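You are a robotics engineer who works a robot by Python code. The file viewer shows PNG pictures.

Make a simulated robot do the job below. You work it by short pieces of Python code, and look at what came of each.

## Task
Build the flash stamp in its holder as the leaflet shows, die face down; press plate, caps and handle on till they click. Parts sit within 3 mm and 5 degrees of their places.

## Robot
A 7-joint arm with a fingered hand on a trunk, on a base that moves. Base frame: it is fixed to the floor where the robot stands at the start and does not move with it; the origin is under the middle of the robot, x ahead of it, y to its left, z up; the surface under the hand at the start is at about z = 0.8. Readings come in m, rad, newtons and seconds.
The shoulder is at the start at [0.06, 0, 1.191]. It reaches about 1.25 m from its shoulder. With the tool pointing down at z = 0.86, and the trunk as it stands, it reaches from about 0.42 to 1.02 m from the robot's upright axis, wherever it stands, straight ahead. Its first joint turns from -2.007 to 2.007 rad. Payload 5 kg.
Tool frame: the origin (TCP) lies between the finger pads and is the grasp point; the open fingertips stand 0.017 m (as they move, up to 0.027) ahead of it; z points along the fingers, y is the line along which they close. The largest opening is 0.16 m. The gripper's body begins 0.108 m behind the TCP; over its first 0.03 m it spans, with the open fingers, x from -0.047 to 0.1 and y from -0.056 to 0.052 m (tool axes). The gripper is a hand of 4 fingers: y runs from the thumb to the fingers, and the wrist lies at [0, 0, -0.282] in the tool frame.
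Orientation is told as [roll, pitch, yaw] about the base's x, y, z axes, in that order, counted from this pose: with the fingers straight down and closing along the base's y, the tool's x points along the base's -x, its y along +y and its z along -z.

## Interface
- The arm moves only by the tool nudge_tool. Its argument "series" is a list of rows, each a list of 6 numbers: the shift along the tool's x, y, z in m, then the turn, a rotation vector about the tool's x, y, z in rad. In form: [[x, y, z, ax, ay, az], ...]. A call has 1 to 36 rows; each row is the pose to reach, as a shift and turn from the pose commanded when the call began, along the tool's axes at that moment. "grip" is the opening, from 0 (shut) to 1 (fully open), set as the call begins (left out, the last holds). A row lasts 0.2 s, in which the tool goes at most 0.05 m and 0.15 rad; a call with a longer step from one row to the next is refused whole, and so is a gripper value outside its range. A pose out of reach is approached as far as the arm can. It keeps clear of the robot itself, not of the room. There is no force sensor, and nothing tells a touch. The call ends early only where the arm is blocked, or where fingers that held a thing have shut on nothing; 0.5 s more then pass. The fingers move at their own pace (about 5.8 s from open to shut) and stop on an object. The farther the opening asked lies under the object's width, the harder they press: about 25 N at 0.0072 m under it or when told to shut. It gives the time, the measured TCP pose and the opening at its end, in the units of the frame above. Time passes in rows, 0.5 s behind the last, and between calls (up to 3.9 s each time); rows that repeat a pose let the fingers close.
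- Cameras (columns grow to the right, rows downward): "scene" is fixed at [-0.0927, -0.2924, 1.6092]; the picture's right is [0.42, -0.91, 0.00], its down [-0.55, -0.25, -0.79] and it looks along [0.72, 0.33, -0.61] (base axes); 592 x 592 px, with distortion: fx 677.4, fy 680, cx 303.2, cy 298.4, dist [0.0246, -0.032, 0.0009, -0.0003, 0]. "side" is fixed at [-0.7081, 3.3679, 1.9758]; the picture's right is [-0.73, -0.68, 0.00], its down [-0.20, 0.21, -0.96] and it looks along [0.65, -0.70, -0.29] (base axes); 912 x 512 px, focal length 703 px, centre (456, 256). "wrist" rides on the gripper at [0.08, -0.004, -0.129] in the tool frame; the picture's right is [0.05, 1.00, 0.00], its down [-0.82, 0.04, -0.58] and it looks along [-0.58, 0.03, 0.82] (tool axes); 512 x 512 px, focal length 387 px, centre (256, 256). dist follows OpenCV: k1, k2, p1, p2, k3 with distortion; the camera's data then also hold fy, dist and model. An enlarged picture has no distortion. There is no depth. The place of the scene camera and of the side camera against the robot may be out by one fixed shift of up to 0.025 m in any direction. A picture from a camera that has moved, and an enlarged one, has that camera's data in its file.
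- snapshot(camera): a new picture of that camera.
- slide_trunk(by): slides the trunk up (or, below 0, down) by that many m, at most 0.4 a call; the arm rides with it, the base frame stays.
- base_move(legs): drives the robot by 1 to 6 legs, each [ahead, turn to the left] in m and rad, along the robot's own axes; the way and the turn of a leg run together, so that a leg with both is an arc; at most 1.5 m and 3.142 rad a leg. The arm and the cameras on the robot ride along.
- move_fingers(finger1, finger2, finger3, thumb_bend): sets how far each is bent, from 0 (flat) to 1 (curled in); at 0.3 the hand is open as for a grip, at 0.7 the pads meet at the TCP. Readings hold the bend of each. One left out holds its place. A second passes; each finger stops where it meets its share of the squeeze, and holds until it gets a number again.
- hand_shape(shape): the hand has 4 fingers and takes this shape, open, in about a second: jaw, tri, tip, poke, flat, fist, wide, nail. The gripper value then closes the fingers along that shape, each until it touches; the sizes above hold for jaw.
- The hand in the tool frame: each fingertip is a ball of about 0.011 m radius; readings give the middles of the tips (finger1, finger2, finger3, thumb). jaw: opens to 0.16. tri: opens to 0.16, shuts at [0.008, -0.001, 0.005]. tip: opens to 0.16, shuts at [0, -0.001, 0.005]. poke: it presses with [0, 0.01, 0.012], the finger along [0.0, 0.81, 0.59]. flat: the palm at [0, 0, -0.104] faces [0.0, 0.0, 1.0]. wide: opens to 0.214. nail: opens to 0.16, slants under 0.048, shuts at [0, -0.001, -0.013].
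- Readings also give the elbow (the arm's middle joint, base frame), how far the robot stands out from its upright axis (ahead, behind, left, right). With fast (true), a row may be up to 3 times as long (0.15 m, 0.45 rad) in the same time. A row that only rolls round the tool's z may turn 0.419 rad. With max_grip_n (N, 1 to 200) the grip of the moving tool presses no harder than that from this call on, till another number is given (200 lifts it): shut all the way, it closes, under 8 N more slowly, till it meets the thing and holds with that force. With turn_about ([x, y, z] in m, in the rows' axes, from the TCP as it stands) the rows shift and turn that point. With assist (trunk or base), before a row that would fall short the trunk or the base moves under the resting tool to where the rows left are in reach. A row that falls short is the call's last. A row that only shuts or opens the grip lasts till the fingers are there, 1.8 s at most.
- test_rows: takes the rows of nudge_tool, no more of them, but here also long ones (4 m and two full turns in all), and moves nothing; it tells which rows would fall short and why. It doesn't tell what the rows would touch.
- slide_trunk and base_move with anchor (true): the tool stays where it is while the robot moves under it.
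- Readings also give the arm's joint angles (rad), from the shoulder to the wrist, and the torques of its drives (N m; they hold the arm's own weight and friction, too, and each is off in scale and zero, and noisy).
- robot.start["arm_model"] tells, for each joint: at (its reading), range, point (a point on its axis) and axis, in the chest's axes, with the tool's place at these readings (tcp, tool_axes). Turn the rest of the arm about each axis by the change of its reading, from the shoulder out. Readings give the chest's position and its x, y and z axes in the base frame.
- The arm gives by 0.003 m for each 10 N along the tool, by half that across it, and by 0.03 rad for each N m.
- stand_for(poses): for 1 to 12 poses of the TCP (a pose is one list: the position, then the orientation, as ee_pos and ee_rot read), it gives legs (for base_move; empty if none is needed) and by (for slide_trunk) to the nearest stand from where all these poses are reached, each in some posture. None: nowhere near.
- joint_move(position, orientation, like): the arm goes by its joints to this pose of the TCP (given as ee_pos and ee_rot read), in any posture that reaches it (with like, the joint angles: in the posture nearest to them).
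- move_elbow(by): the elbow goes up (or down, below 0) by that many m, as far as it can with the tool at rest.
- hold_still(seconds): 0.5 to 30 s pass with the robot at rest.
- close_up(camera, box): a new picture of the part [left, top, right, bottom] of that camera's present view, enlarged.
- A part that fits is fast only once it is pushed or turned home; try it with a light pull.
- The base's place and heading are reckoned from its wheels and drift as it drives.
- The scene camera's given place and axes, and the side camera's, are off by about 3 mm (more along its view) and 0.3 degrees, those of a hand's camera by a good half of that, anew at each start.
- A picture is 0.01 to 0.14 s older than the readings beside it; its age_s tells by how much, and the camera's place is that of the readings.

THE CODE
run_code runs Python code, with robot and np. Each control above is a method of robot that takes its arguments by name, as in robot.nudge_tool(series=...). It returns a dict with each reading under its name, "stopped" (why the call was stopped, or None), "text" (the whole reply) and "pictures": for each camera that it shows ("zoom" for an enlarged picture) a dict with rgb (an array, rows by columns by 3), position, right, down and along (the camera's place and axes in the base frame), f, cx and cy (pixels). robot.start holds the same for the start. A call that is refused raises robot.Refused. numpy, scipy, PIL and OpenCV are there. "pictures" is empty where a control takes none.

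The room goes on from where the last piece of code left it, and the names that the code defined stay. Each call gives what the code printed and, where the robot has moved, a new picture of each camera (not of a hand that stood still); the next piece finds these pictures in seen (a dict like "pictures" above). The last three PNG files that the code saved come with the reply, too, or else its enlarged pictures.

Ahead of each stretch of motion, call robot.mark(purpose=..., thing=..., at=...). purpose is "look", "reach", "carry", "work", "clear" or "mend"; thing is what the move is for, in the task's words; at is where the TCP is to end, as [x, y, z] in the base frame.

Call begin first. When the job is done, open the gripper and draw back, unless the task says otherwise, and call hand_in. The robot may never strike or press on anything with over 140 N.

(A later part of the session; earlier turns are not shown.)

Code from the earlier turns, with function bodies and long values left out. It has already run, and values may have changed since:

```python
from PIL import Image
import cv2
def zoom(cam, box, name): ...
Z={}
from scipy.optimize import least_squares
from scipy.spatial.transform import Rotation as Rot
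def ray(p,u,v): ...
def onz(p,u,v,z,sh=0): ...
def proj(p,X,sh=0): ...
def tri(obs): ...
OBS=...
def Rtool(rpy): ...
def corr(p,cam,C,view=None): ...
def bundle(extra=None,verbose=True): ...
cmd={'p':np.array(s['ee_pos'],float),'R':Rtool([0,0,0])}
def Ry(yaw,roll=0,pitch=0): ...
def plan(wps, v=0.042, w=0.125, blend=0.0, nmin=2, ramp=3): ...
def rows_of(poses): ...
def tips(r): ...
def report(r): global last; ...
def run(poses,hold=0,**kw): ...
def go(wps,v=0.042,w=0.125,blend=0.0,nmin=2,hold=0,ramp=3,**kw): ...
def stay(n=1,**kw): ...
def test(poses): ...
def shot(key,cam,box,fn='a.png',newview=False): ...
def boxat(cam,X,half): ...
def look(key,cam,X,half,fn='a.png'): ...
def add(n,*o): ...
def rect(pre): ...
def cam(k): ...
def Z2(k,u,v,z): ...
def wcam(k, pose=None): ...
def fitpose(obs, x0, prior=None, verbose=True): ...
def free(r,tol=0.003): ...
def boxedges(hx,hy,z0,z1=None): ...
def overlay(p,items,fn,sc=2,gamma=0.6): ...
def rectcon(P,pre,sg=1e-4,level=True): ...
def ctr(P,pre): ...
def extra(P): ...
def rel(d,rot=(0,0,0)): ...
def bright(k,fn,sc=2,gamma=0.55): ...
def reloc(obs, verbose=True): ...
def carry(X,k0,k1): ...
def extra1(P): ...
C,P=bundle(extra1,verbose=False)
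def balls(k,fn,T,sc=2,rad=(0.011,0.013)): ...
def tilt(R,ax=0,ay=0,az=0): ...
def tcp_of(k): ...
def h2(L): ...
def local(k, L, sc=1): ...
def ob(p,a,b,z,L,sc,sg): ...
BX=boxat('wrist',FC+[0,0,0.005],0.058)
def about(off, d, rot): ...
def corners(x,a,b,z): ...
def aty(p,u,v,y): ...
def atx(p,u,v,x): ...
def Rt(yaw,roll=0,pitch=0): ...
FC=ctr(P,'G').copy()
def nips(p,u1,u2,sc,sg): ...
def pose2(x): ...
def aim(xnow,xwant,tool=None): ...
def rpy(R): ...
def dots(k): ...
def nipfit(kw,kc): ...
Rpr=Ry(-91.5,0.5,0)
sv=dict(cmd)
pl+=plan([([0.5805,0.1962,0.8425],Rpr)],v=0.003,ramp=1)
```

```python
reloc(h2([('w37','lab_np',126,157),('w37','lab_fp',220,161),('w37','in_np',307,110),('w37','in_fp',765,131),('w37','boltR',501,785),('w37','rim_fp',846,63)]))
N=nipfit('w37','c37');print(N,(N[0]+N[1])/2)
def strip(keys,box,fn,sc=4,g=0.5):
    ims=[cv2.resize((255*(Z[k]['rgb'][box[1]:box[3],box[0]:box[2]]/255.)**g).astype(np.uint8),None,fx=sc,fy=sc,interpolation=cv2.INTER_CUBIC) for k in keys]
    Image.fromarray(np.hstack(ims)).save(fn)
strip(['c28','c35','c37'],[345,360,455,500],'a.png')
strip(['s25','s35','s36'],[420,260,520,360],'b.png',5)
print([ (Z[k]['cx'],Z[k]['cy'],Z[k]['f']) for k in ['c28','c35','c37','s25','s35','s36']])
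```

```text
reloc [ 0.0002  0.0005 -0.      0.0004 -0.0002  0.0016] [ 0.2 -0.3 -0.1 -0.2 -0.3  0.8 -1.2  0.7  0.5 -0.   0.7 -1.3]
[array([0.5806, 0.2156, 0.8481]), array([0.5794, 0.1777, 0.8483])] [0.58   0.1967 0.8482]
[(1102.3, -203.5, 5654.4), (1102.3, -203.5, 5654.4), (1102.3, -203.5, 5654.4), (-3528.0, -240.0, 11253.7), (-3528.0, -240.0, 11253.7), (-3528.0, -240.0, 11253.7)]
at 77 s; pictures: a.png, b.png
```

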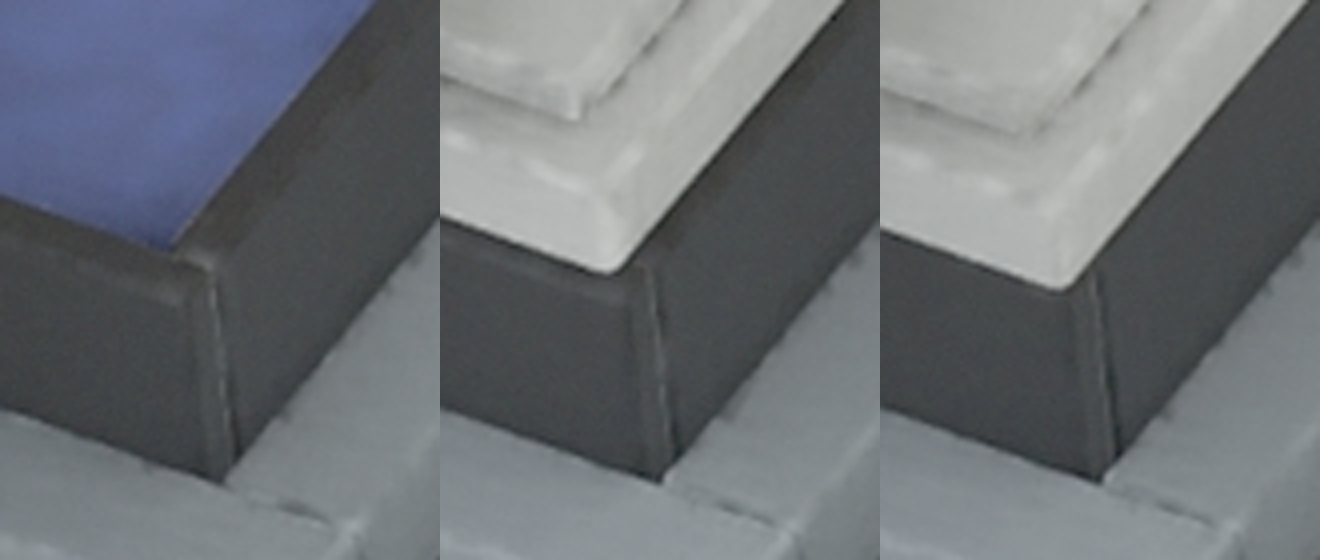

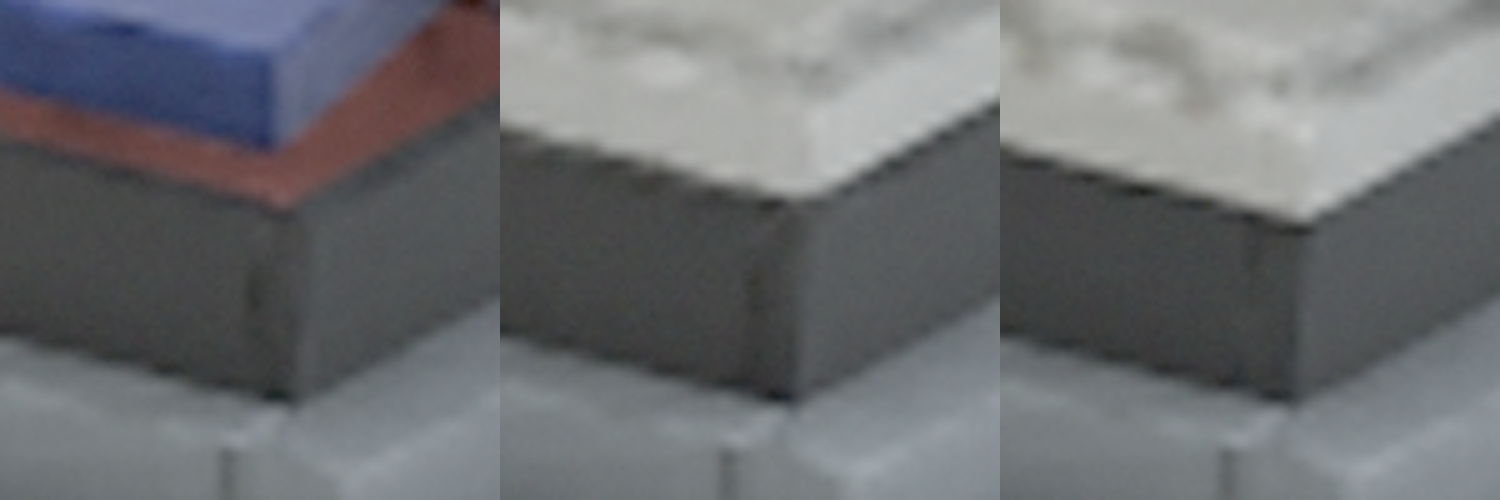

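```python
add('cap2','w12cap',415,259)
print('cap2',tri([ray(cam(o[0]),*o[1:]) for o in OBS['cap2']]),'cap1',P['cap1'])
print('cap dia',np.linalg.norm(Z2('w1cap',190,290,0.8116)-Z2('w1cap',337,255,0.8116)),np.linalg.norm(Z2('w12cap',337,285,0.8116)-Z2('w12cap',492,232,0.8116)))
c1=P['cap1'].copy();Rc=Ry(-45,2,0)
robot.mark(purpose='reach',thing='cap',at=[float(c1[0]),float(c1[1]),0.800])
p0=cmd['p'].copy()
r=run([rel([0,0,z]) for z in(5,14,24)])
r=go([([p0[0]-0.002,p0[1]+0.002,0.866],Ry(-90,0.6,0)),([c1[0]+0.008,c1[1]-0.004,0.866],Rc),([c1[0],c1[1],0.85],Rc),([c1[0],c1[1],0.822],Rc)],v=0.03,blend=0.007,grip=0.16,ramp=2)
look('w38','wrist',c1+[0,0,0.005],0.035,'a.png');bright('w38','a.png',1,0.8)
look('s38','side',c1+[0,0,0.01],0.07,'c.png');bright('s38','c.png',1,0.7)
look('c38','scene',FC,0.06,'b.png');print(dots('c38'))
```

```text
cap2 (array([0.8758, 0.4533, 0.8121]), [np.float64(0.0005197747977007932), np.float64(0.0002400471119433892), np.float64(0.00016315297779320788), np.float64(0.00016189208848781938)]) cap1 [0.4767 0.2642 0.8117]
cap dia 0.013881210354642659 0.014235732859132285
t 78.3 stopped None pos [0.5799, 0.1976, 0.8479] err mm [-1.6  1.2 -0.6] rot [  0.63   0.06 -91.67] open 0.0114
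  tips [[0.0302, 0.1211, -0.0116], [0.0001, 0.0162, -0.012], [-0.0299, 0.12, -0.0112], [-0.0001, -0.0169, -0.0145]] tau [0.95, -28.97, -3.28, -8.11, 0.28, 0.53, 0.16]
t 80.7 stopped None pos [0.4766, 0.2652, 0.8216] err mm [-0.1  1.  -0.4] rot [  1.95   0.11 -45.09] open 0.0239
  tips [[0.0302, 0.125, -0.0147], [0.0003, 0.0235, -0.0114], [-0.03, 0.1251, -0.0152], [0.0004, -0.0254, -0.013]] tau [2.25, -27.22, -0.87, -5.81, 0.34, 0.29, 0.19]
[array([368.9, 265.9])]
at 81 s; pictures: scene, wrist, side, a.png, c.png, b.png
```

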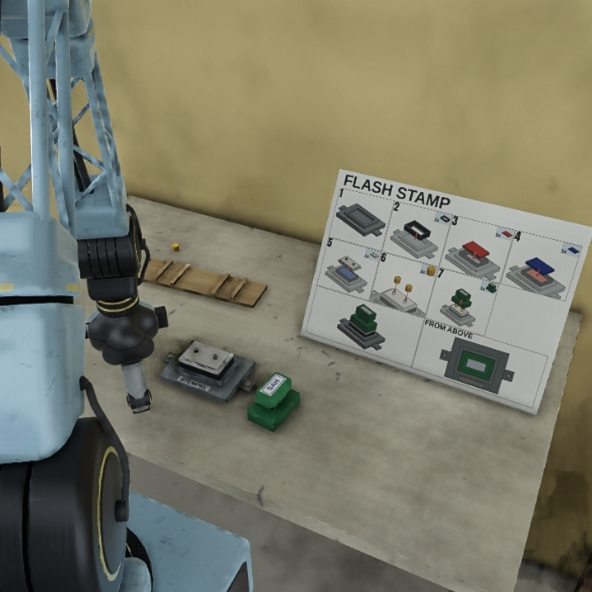

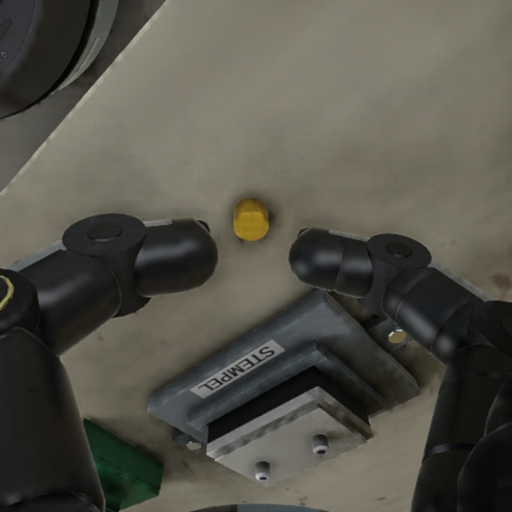

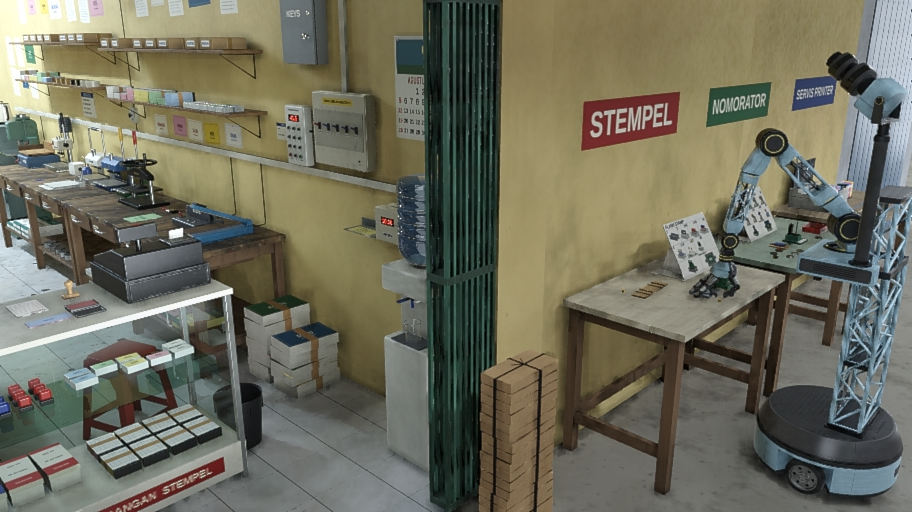

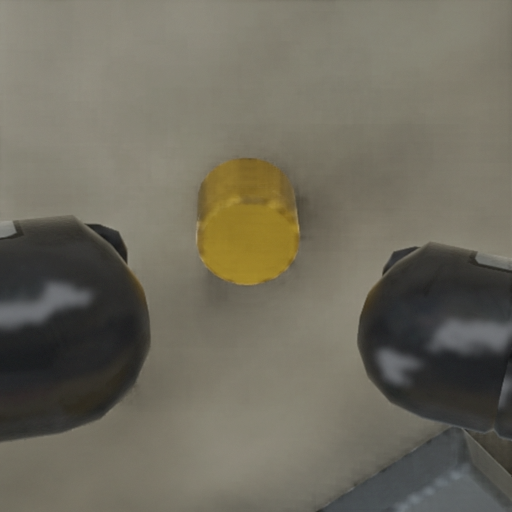

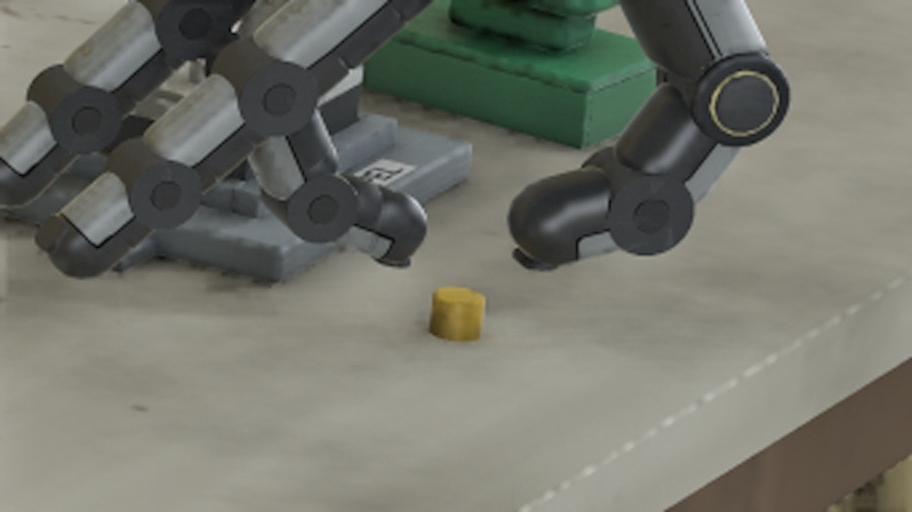

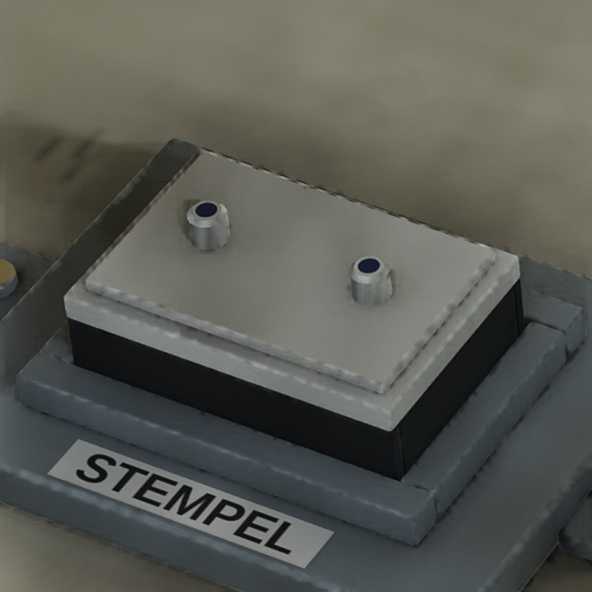

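```python
X=onz(wcam('w38'),248,244,0.8120);print(X)
off=cmd['R']@np.array([0.0002,0.0,-0.012]);tg=np.array([X[0]-off[0],X[1]-off[1],0.8008]);print(tg)
r=go([(tg,Rc)],v=0.009,ramp=2)
look('w39','wrist',c1,0.03,'a.png');bright('w39','a.png',1,0.8)
look('s39','side',c1+[0,0,0.005],0.07,'c.png');bright('s39','c.png',1,0.7)
print(proj(wcam('w39'),cmd['p']+cmd['R']@np.array([0.0002,0,-0.011])))
```

```text
[0.4768 0.2623 0.812 ]
[0.4773 0.2625 0.8008]
t 81.9 stopped None pos [0.477, 0.2627, 0.8009] err mm [-0.3  0.2  0.1] rot [  2.06   0.06 -45.09] open 0.0239
  tips [[0.0302, 0.125, -0.0147], [0.0003, 0.0235, -0.0114], [-0.03, 0.1251, -0.0152], [0.0004, -0.0254, -0.013]] tau [2.58, -27.44, -1.05, -5.6, 0.31, 0.35, 0.1]
[252.5083 257.5866]
at 82 s; pictures: scene, wrist, side, a.png, c.png
```

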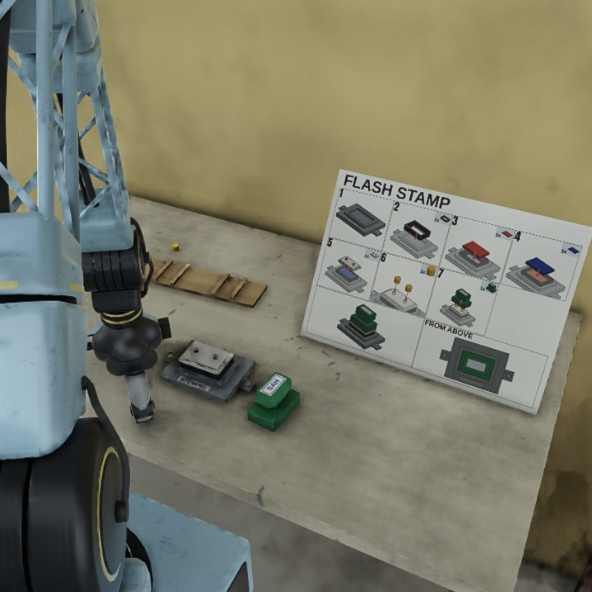

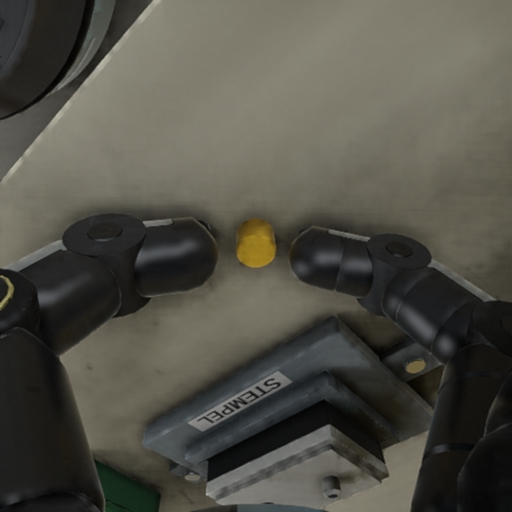

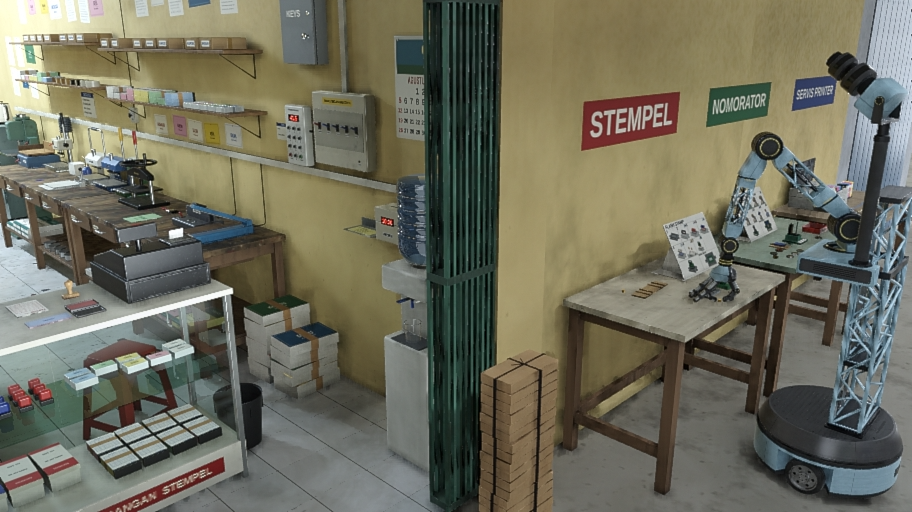

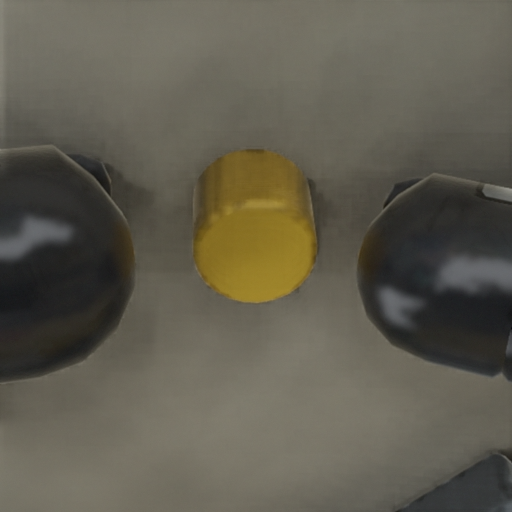

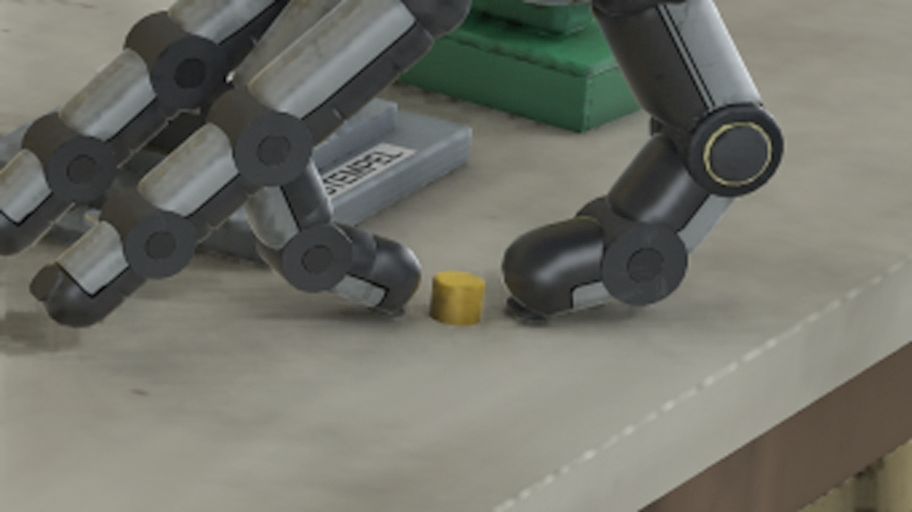

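```python
d=0.85*Rc[:,1]+0.4*Rc[:,0]+np.array([0,0,-0.5])
r=run([rel(d)]*3,grip=0.0,max_grip_n=5)
look('w40','wrist',c1,0.03,'a.png');bright('w40','a.png',1,0.8)
if 0.007<r['opening']<0.0135:
    robot.mark(purpose='carry',thing='cap',at=[0.580,0.1777,0.842])
    r=run([rel([0,0,z]) for z in(5,13,21,29)])
    look('w41','wrist',c1+[0,0,0.029],0.03,'b.png');bright('w41','b.png',2,0.8)
    look('s41','side',c1+[0,0,0.03],0.06,'c.png');bright('s41','c.png',2,0.7)
```

```text
t 82.9 stopped None pos [0.4773, 0.2632, 0.8009] err mm [-0.3 -0.2  0.6] rot [  2.06   0.06 -45.09] open 0.0105
  tips [[0.0302, 0.125, -0.0147], [-0.0003, 0.0151, -0.0108], [-0.03, 0.1251, -0.0152], [-0.0005, -0.0185, -0.0137]] tau [1.7, -27.02, -0.66, -5.25, 0.34, 0.35, 0.14]
t 84.2 stopped None pos [0.4765, 0.2633, 0.8297] err mm [-1.1 -0.1  0.4] rot [  2.06   0.06 -45.09] open 0.0092
  tips [[0.0295, 0.1012, 0.0017], [0.0003, 0.0138, -0.0117], [-0.0298, 0.1008, 0.0016], [-0.0005, -0.0185, -0.0137]] tau [1.64, -25.8, -0.63, -6.37, 0.3, 0.45, 0.15]
at 84 s; pictures: scene, wrist, side, a.png, b.png, c.png
```

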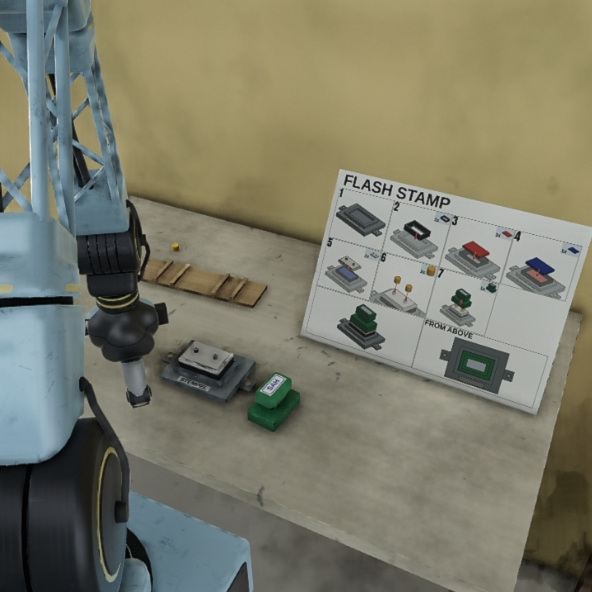

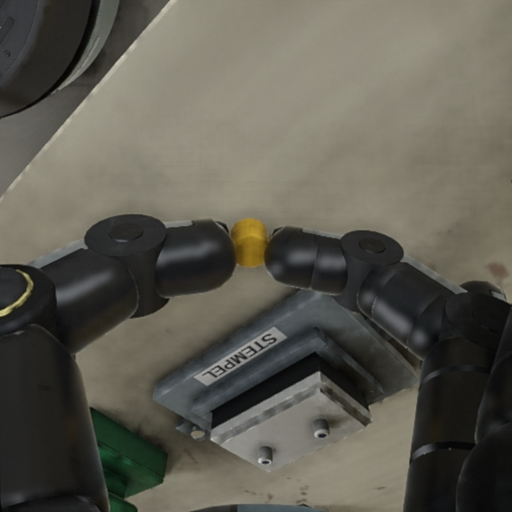

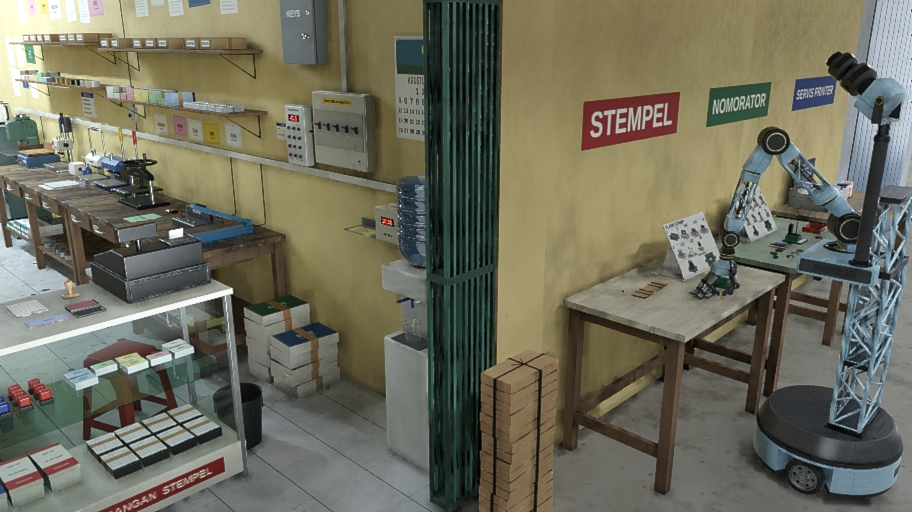

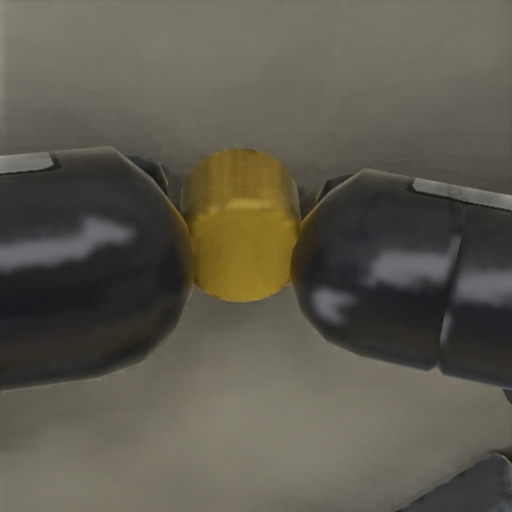

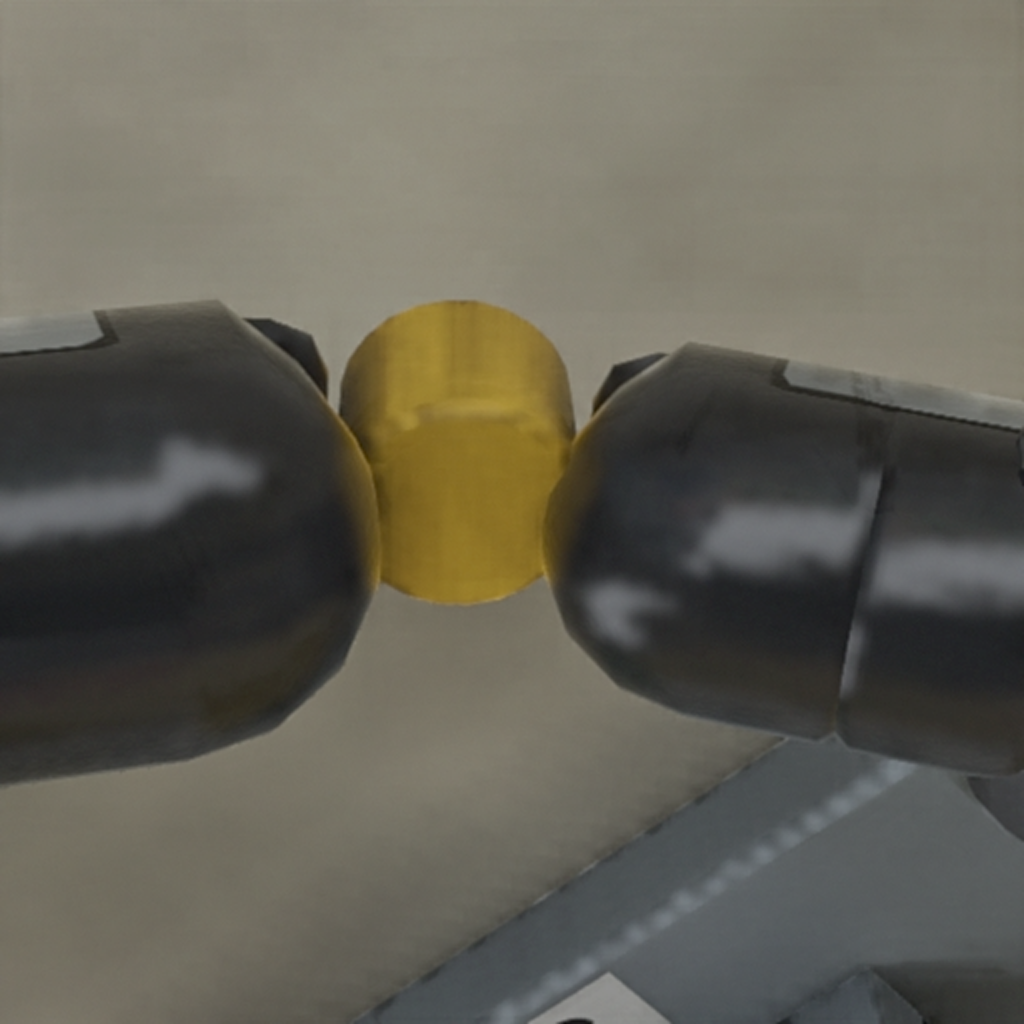

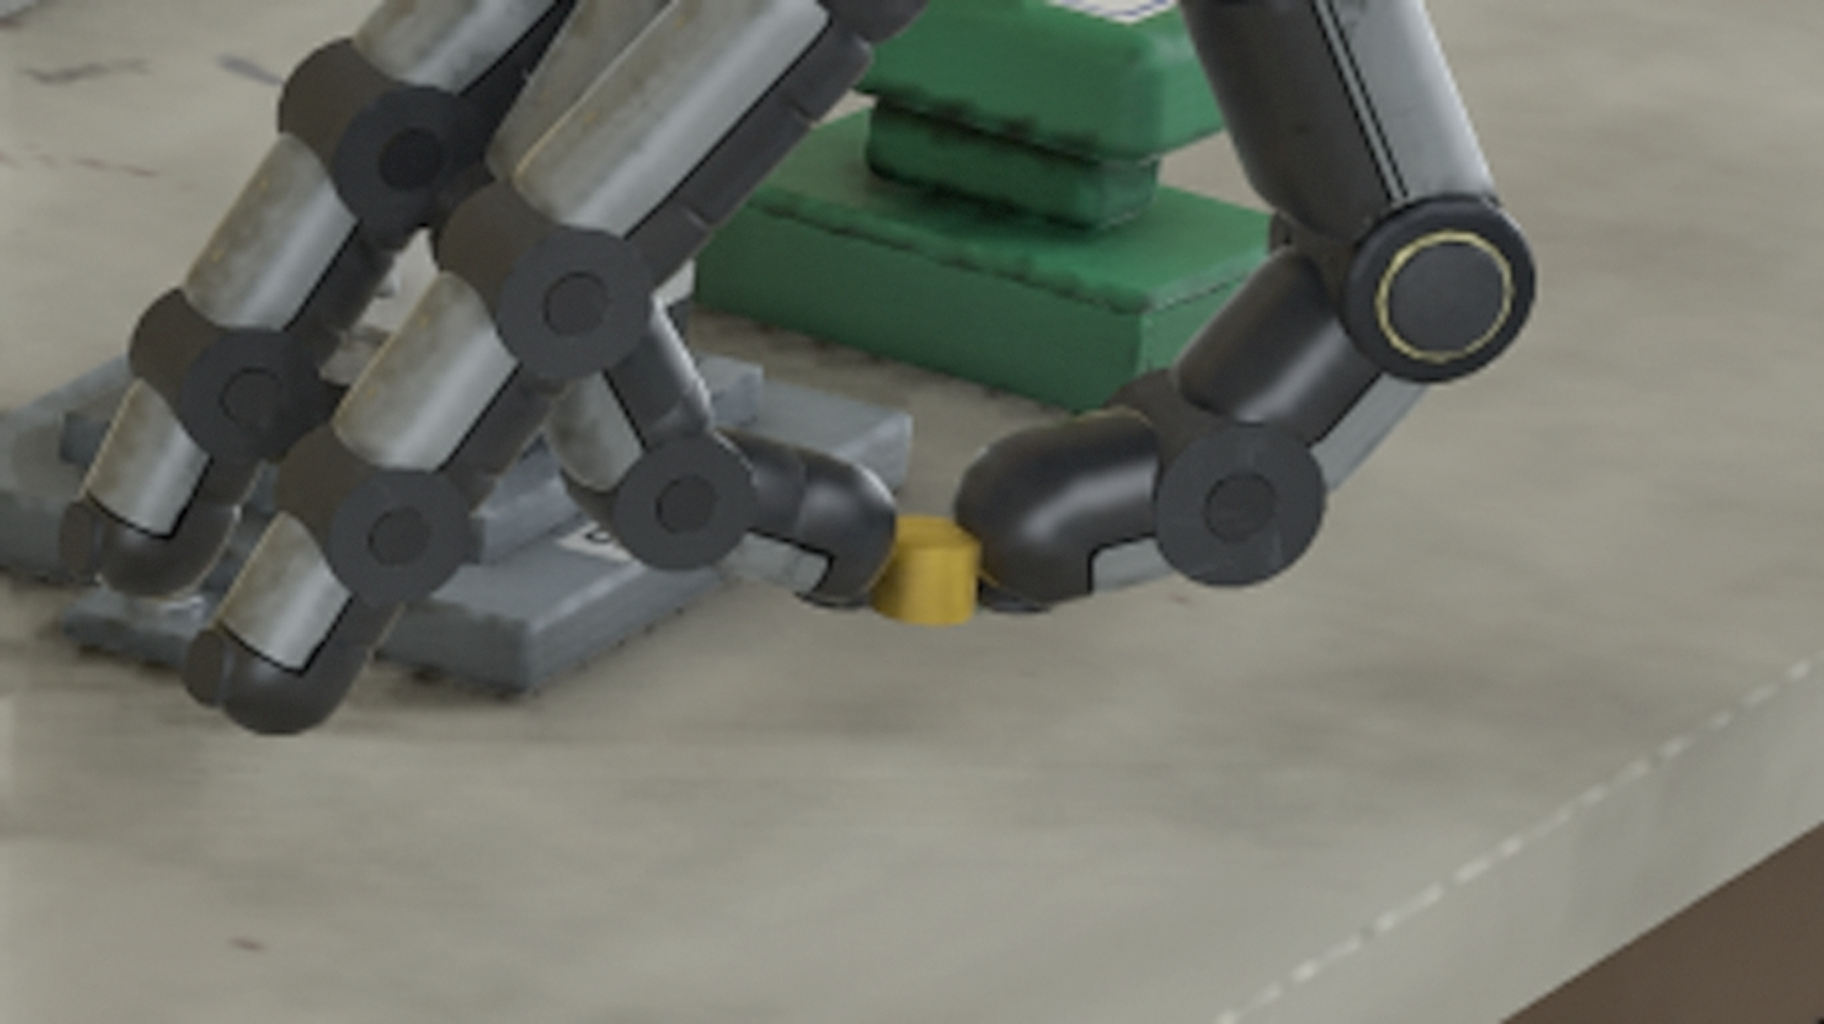

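```python
from scipy.spatial import ConvexHull
def capedge(k,near,rad,dark=70):
    im=cv2.GaussianBlur(Z[k]['rgb'],(3,3),0).astype(float)
    sat=(np.minimum(im[...,0],im[...,1]*1.3)-im[...,2])/(im[...,0]+10)
    m=(sat>0.47)&(im[...,0]>55)
    yy,xx=np.mgrid[:m.shape[0],:m.shape[1]];m&=(np.hypot(xx-near[0],yy-near[1])<rad)
    m=cv2.morphologyEx(m.astype(np.uint8),cv2.MORPH_CLOSE,np.ones((5,5),np.uint8))
    c=max(cv2.findContours(m,cv2.RETR_EXTERNAL,cv2.CHAIN_APPROX_NONE)[0],key=len)[:,0].astype(float)
    ce=c.mean(0);dirs=(c-ce)/np.linalg.norm(c-ce,axis=1)[:,None]
    o=np.round(c+5*dirs).astype(int);keep=(im[o[:,1],o[:,0],2]>dark)
    return (c+0.5+0.5*dirs)[keep]
def caphull(p,x,r_=0.007,h_=0.011):
    R=Rot.from_euler('xy',x[3:5],degrees=True).as_matrix();t=np.linspace(0,2*np.pi,72,endpoint=False)
    pts=np.concatenate([np.c_[rr*np.cos(t),rr*np.sin(t),np.full(72,z)] for z,rr in((0,r_-3e-4),(3e-4,r_),(h_-3e-4,r_),(h_,r_-3e-4))])@R.T+x[:3]
    return ConvexHull(proj(p,pts))
def capfit(views,x0,prior=(1,1,1,30,30),r_=0.007,h_=0.011):
    # x: bottom centre, roll, pitch
    x0=np.array(x0,float)
    def f(x):
        r=[(x-x0)/np.array(prior)]
        for p,e,sg in views:
            hq=caphull(p,x,r_,h_).equations;d=(x[:3]-p['position'])@p['along']
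            r.append((e@hq[:,:2].T+hq[:,2]).max(1)*d/p['f']/sg/np.sqrt(len(e)/6))
        return np.concatenate(r)
    res=least_squares(f,x0,x_scale=[1e-3]*3+[3,3],diff_step=None,loss='soft_l1',f_scale=0.3)
    print('cap',res.x,'cost',round(res.cost,2));return res.x
def capshow(views,x,fn):
    out=[]
    for p,e,sg in views:
        h=caphull(p,x);v=h.points[h.vertices];ce=v.mean(0);hw=np.ptp(v,axis=0).max()*0.9;sc=250/hw
        M=np.array([[sc,0,250-(ce[0]-0.5)*sc],[0,sc,250-(ce[1]-0.5)*sc]])
        im=cv2.warpAffine((255*(p['rgb']/255.)**0.7).astype(np.uint8),M,(500,500),flags=cv2.INTER_CUBIC)
        for q in e: cv2.circle(im,tuple(np.round((q-ce)*sc+250).astype(int).tolist()),1,(255,0,0),-1)
        cv2.polylines(im,[np.round(((v-ce)*sc+250)*16).astype(np.int32)],True,(0,0,255),1,cv2.LINE_AA,4);out.append(im)
    Image.fromarray(np.hstack(out)).save(fn)
def capview(k,p,X,sg,dark=70):
    d=(X-p['position'])@p['along'];return (p,capedge(k,proj(p,X),0.0125*p['f']/d,dark),sg)
X=np.array([c1[0],c1[1],0.806]);V=[capview('w39',wcam('w39'),X,1e-4,55)]
x=capfit(V,[c1[0],c1[1],0.8008,0,0],(1,1,1,0.3,0.3));capshow(V,x,'a.png')
X=X+[0,0,0.029];V=[capview('w41',wcam('w41'),X,1e-4,55)]
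xc=capfit(V,[c1[0],c1[1],x[2]+0.029,0,0],(1,1,0.0003,10,10));capshow(V,xc,'b.png')
V=[capview('s41',cam('s41'),X,3e-4,55)]
xs=capfit(V,xc,(.002,.002,.002,5,5));capshow(V,xs,'c.png')
```

```text
cap [ 0.474   0.2651  0.8056 -0.0189 -0.0035] cost 1.45
cap [ 0.4727  0.2643  0.8346 -2.8383 -0.258 ] cost 4.48
cap [ 0.4731  0.2648  0.8308 -6.3192 -2.5299] cost 1.37
at 84 s; pictures: a.png, b.png, c.png
```

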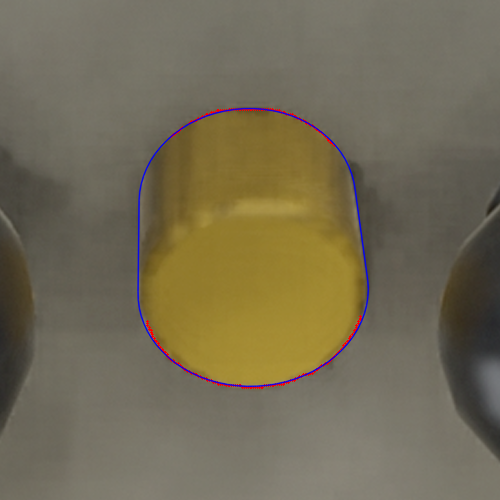

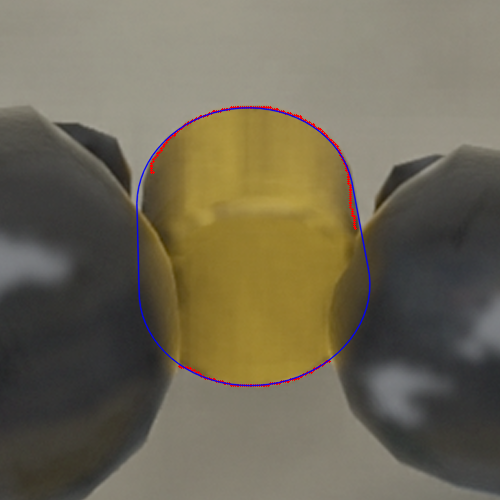

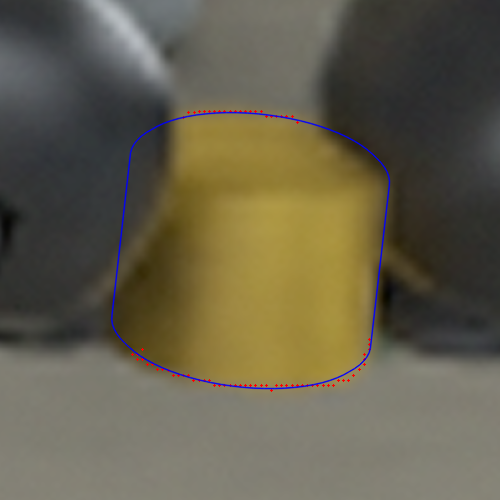

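```python
X=np.array([c1[0],c1[1],0.806]);p,e,sg=capview('w39',wcam('w39'),X,1e-4,55)
e=np.r_[e,[[193,252],[317,250],[194,205],[311,200]]*10]
def f(v):
    hq=caphull(p,np.array([v[0],v[1],0.8005,0,0]),v[2],v[3]).equations;return (e@hq[:,:2].T+hq[:,2]).max(1)
v=least_squares(f,[c1[0],c1[1],0.007,0.012],x_scale=1e-3).x;print(v*1000)
CR,CH=v[2],v[3]
caphull.__defaults__=(CR,CH);capfit.__defaults__=((1,1,1,30,30),CR,CH)
X=X+[0,0,0.029];V=[capview('w41',wcam('w41'),X,1e-4,55)]
xc=capfit(V,[c1[0],c1[1],0.8005+0.029,0,0],(1,1,0.0001,10,10));capshow(V,xc,'b.png')
capT=cmd['R'].T@(xc[:3]-cmd['p']);capA=cmd['R'].T@Rot.from_euler('xy',xc[3:5],degrees=True).as_matrix()[:,2];print('cap bottom in tool',capT,'axis',capA)
```

```text
[476.3484 263.2279   7.091   12.0874]
cap [ 0.4749  0.2625  0.8295 -2.2102 -0.4475] cost 2.45
cap bottom in tool [ 0.0012 -0.0025 -0.0003] axis [ 0.0328  0.0566 -0.9979]
at 84 s; pictures: b.png
```

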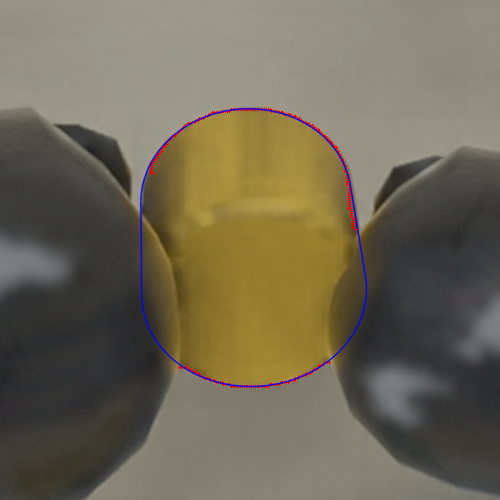

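```python
NB=np.array([0.5796,0.1777,0.8482]);NA=np.array([0.5807,0.2156,0.8482])
Rp=Ry(-92,3,0.5)
tg=NB+[0,0,0.0048]-Rp@capT+[0.0006,0,0];print(tg)
p0=cmd['p'].copy()
r=go([([p0[0],p0[1],0.862],None),([p0[0]+0.014,p0[1]-0.012,0.876],Ry(-50,2,0)),([tg[0]-0.008,tg[1]+0.007,0.876],Rp),([tg[0],tg[1],0.868],Rp),(tg,Rp)],v=0.026,blend=0.006,ramp=2)
def capshots(i,X):
    shot(f'w{i}','wrist',boxat('wrist',[0.58,(X[1]*2+0.197)/3,0.848],0.045),'a.png');bright(f'w{i}','a.png',2,0.8)
    look(f'c{i}','scene',FC+[0,0,0.015],0.05,'b.png');bright(f'c{i}','b.png',2,0.8)
    look(f's{i}','side',FC+[0,0,0.015],0.06,'c.png');bright(f's{i}','c.png',2,0.8)
capshots(42,NB)
```

```text
[0.5827 0.1764 0.8529]
t 86.8 stopped None pos [0.5821, 0.176, 0.8513] err mm [-0.6 -0.4 -1.6] rot [  2.98   0.46 -91.85] open 0.0091
  tips [[0.0301, 0.1005, 0.0019], [0.0003, 0.0138, -0.0117], [-0.0298, 0.1008, 0.0016], [-0.0005, -0.0185, -0.0137]] tau [1.06, -29.03, -2.97, -7.84, 0.26, 0.38, 0.16]
at 87 s; pictures: scene, wrist, side, a.png, b.png, c.png
```

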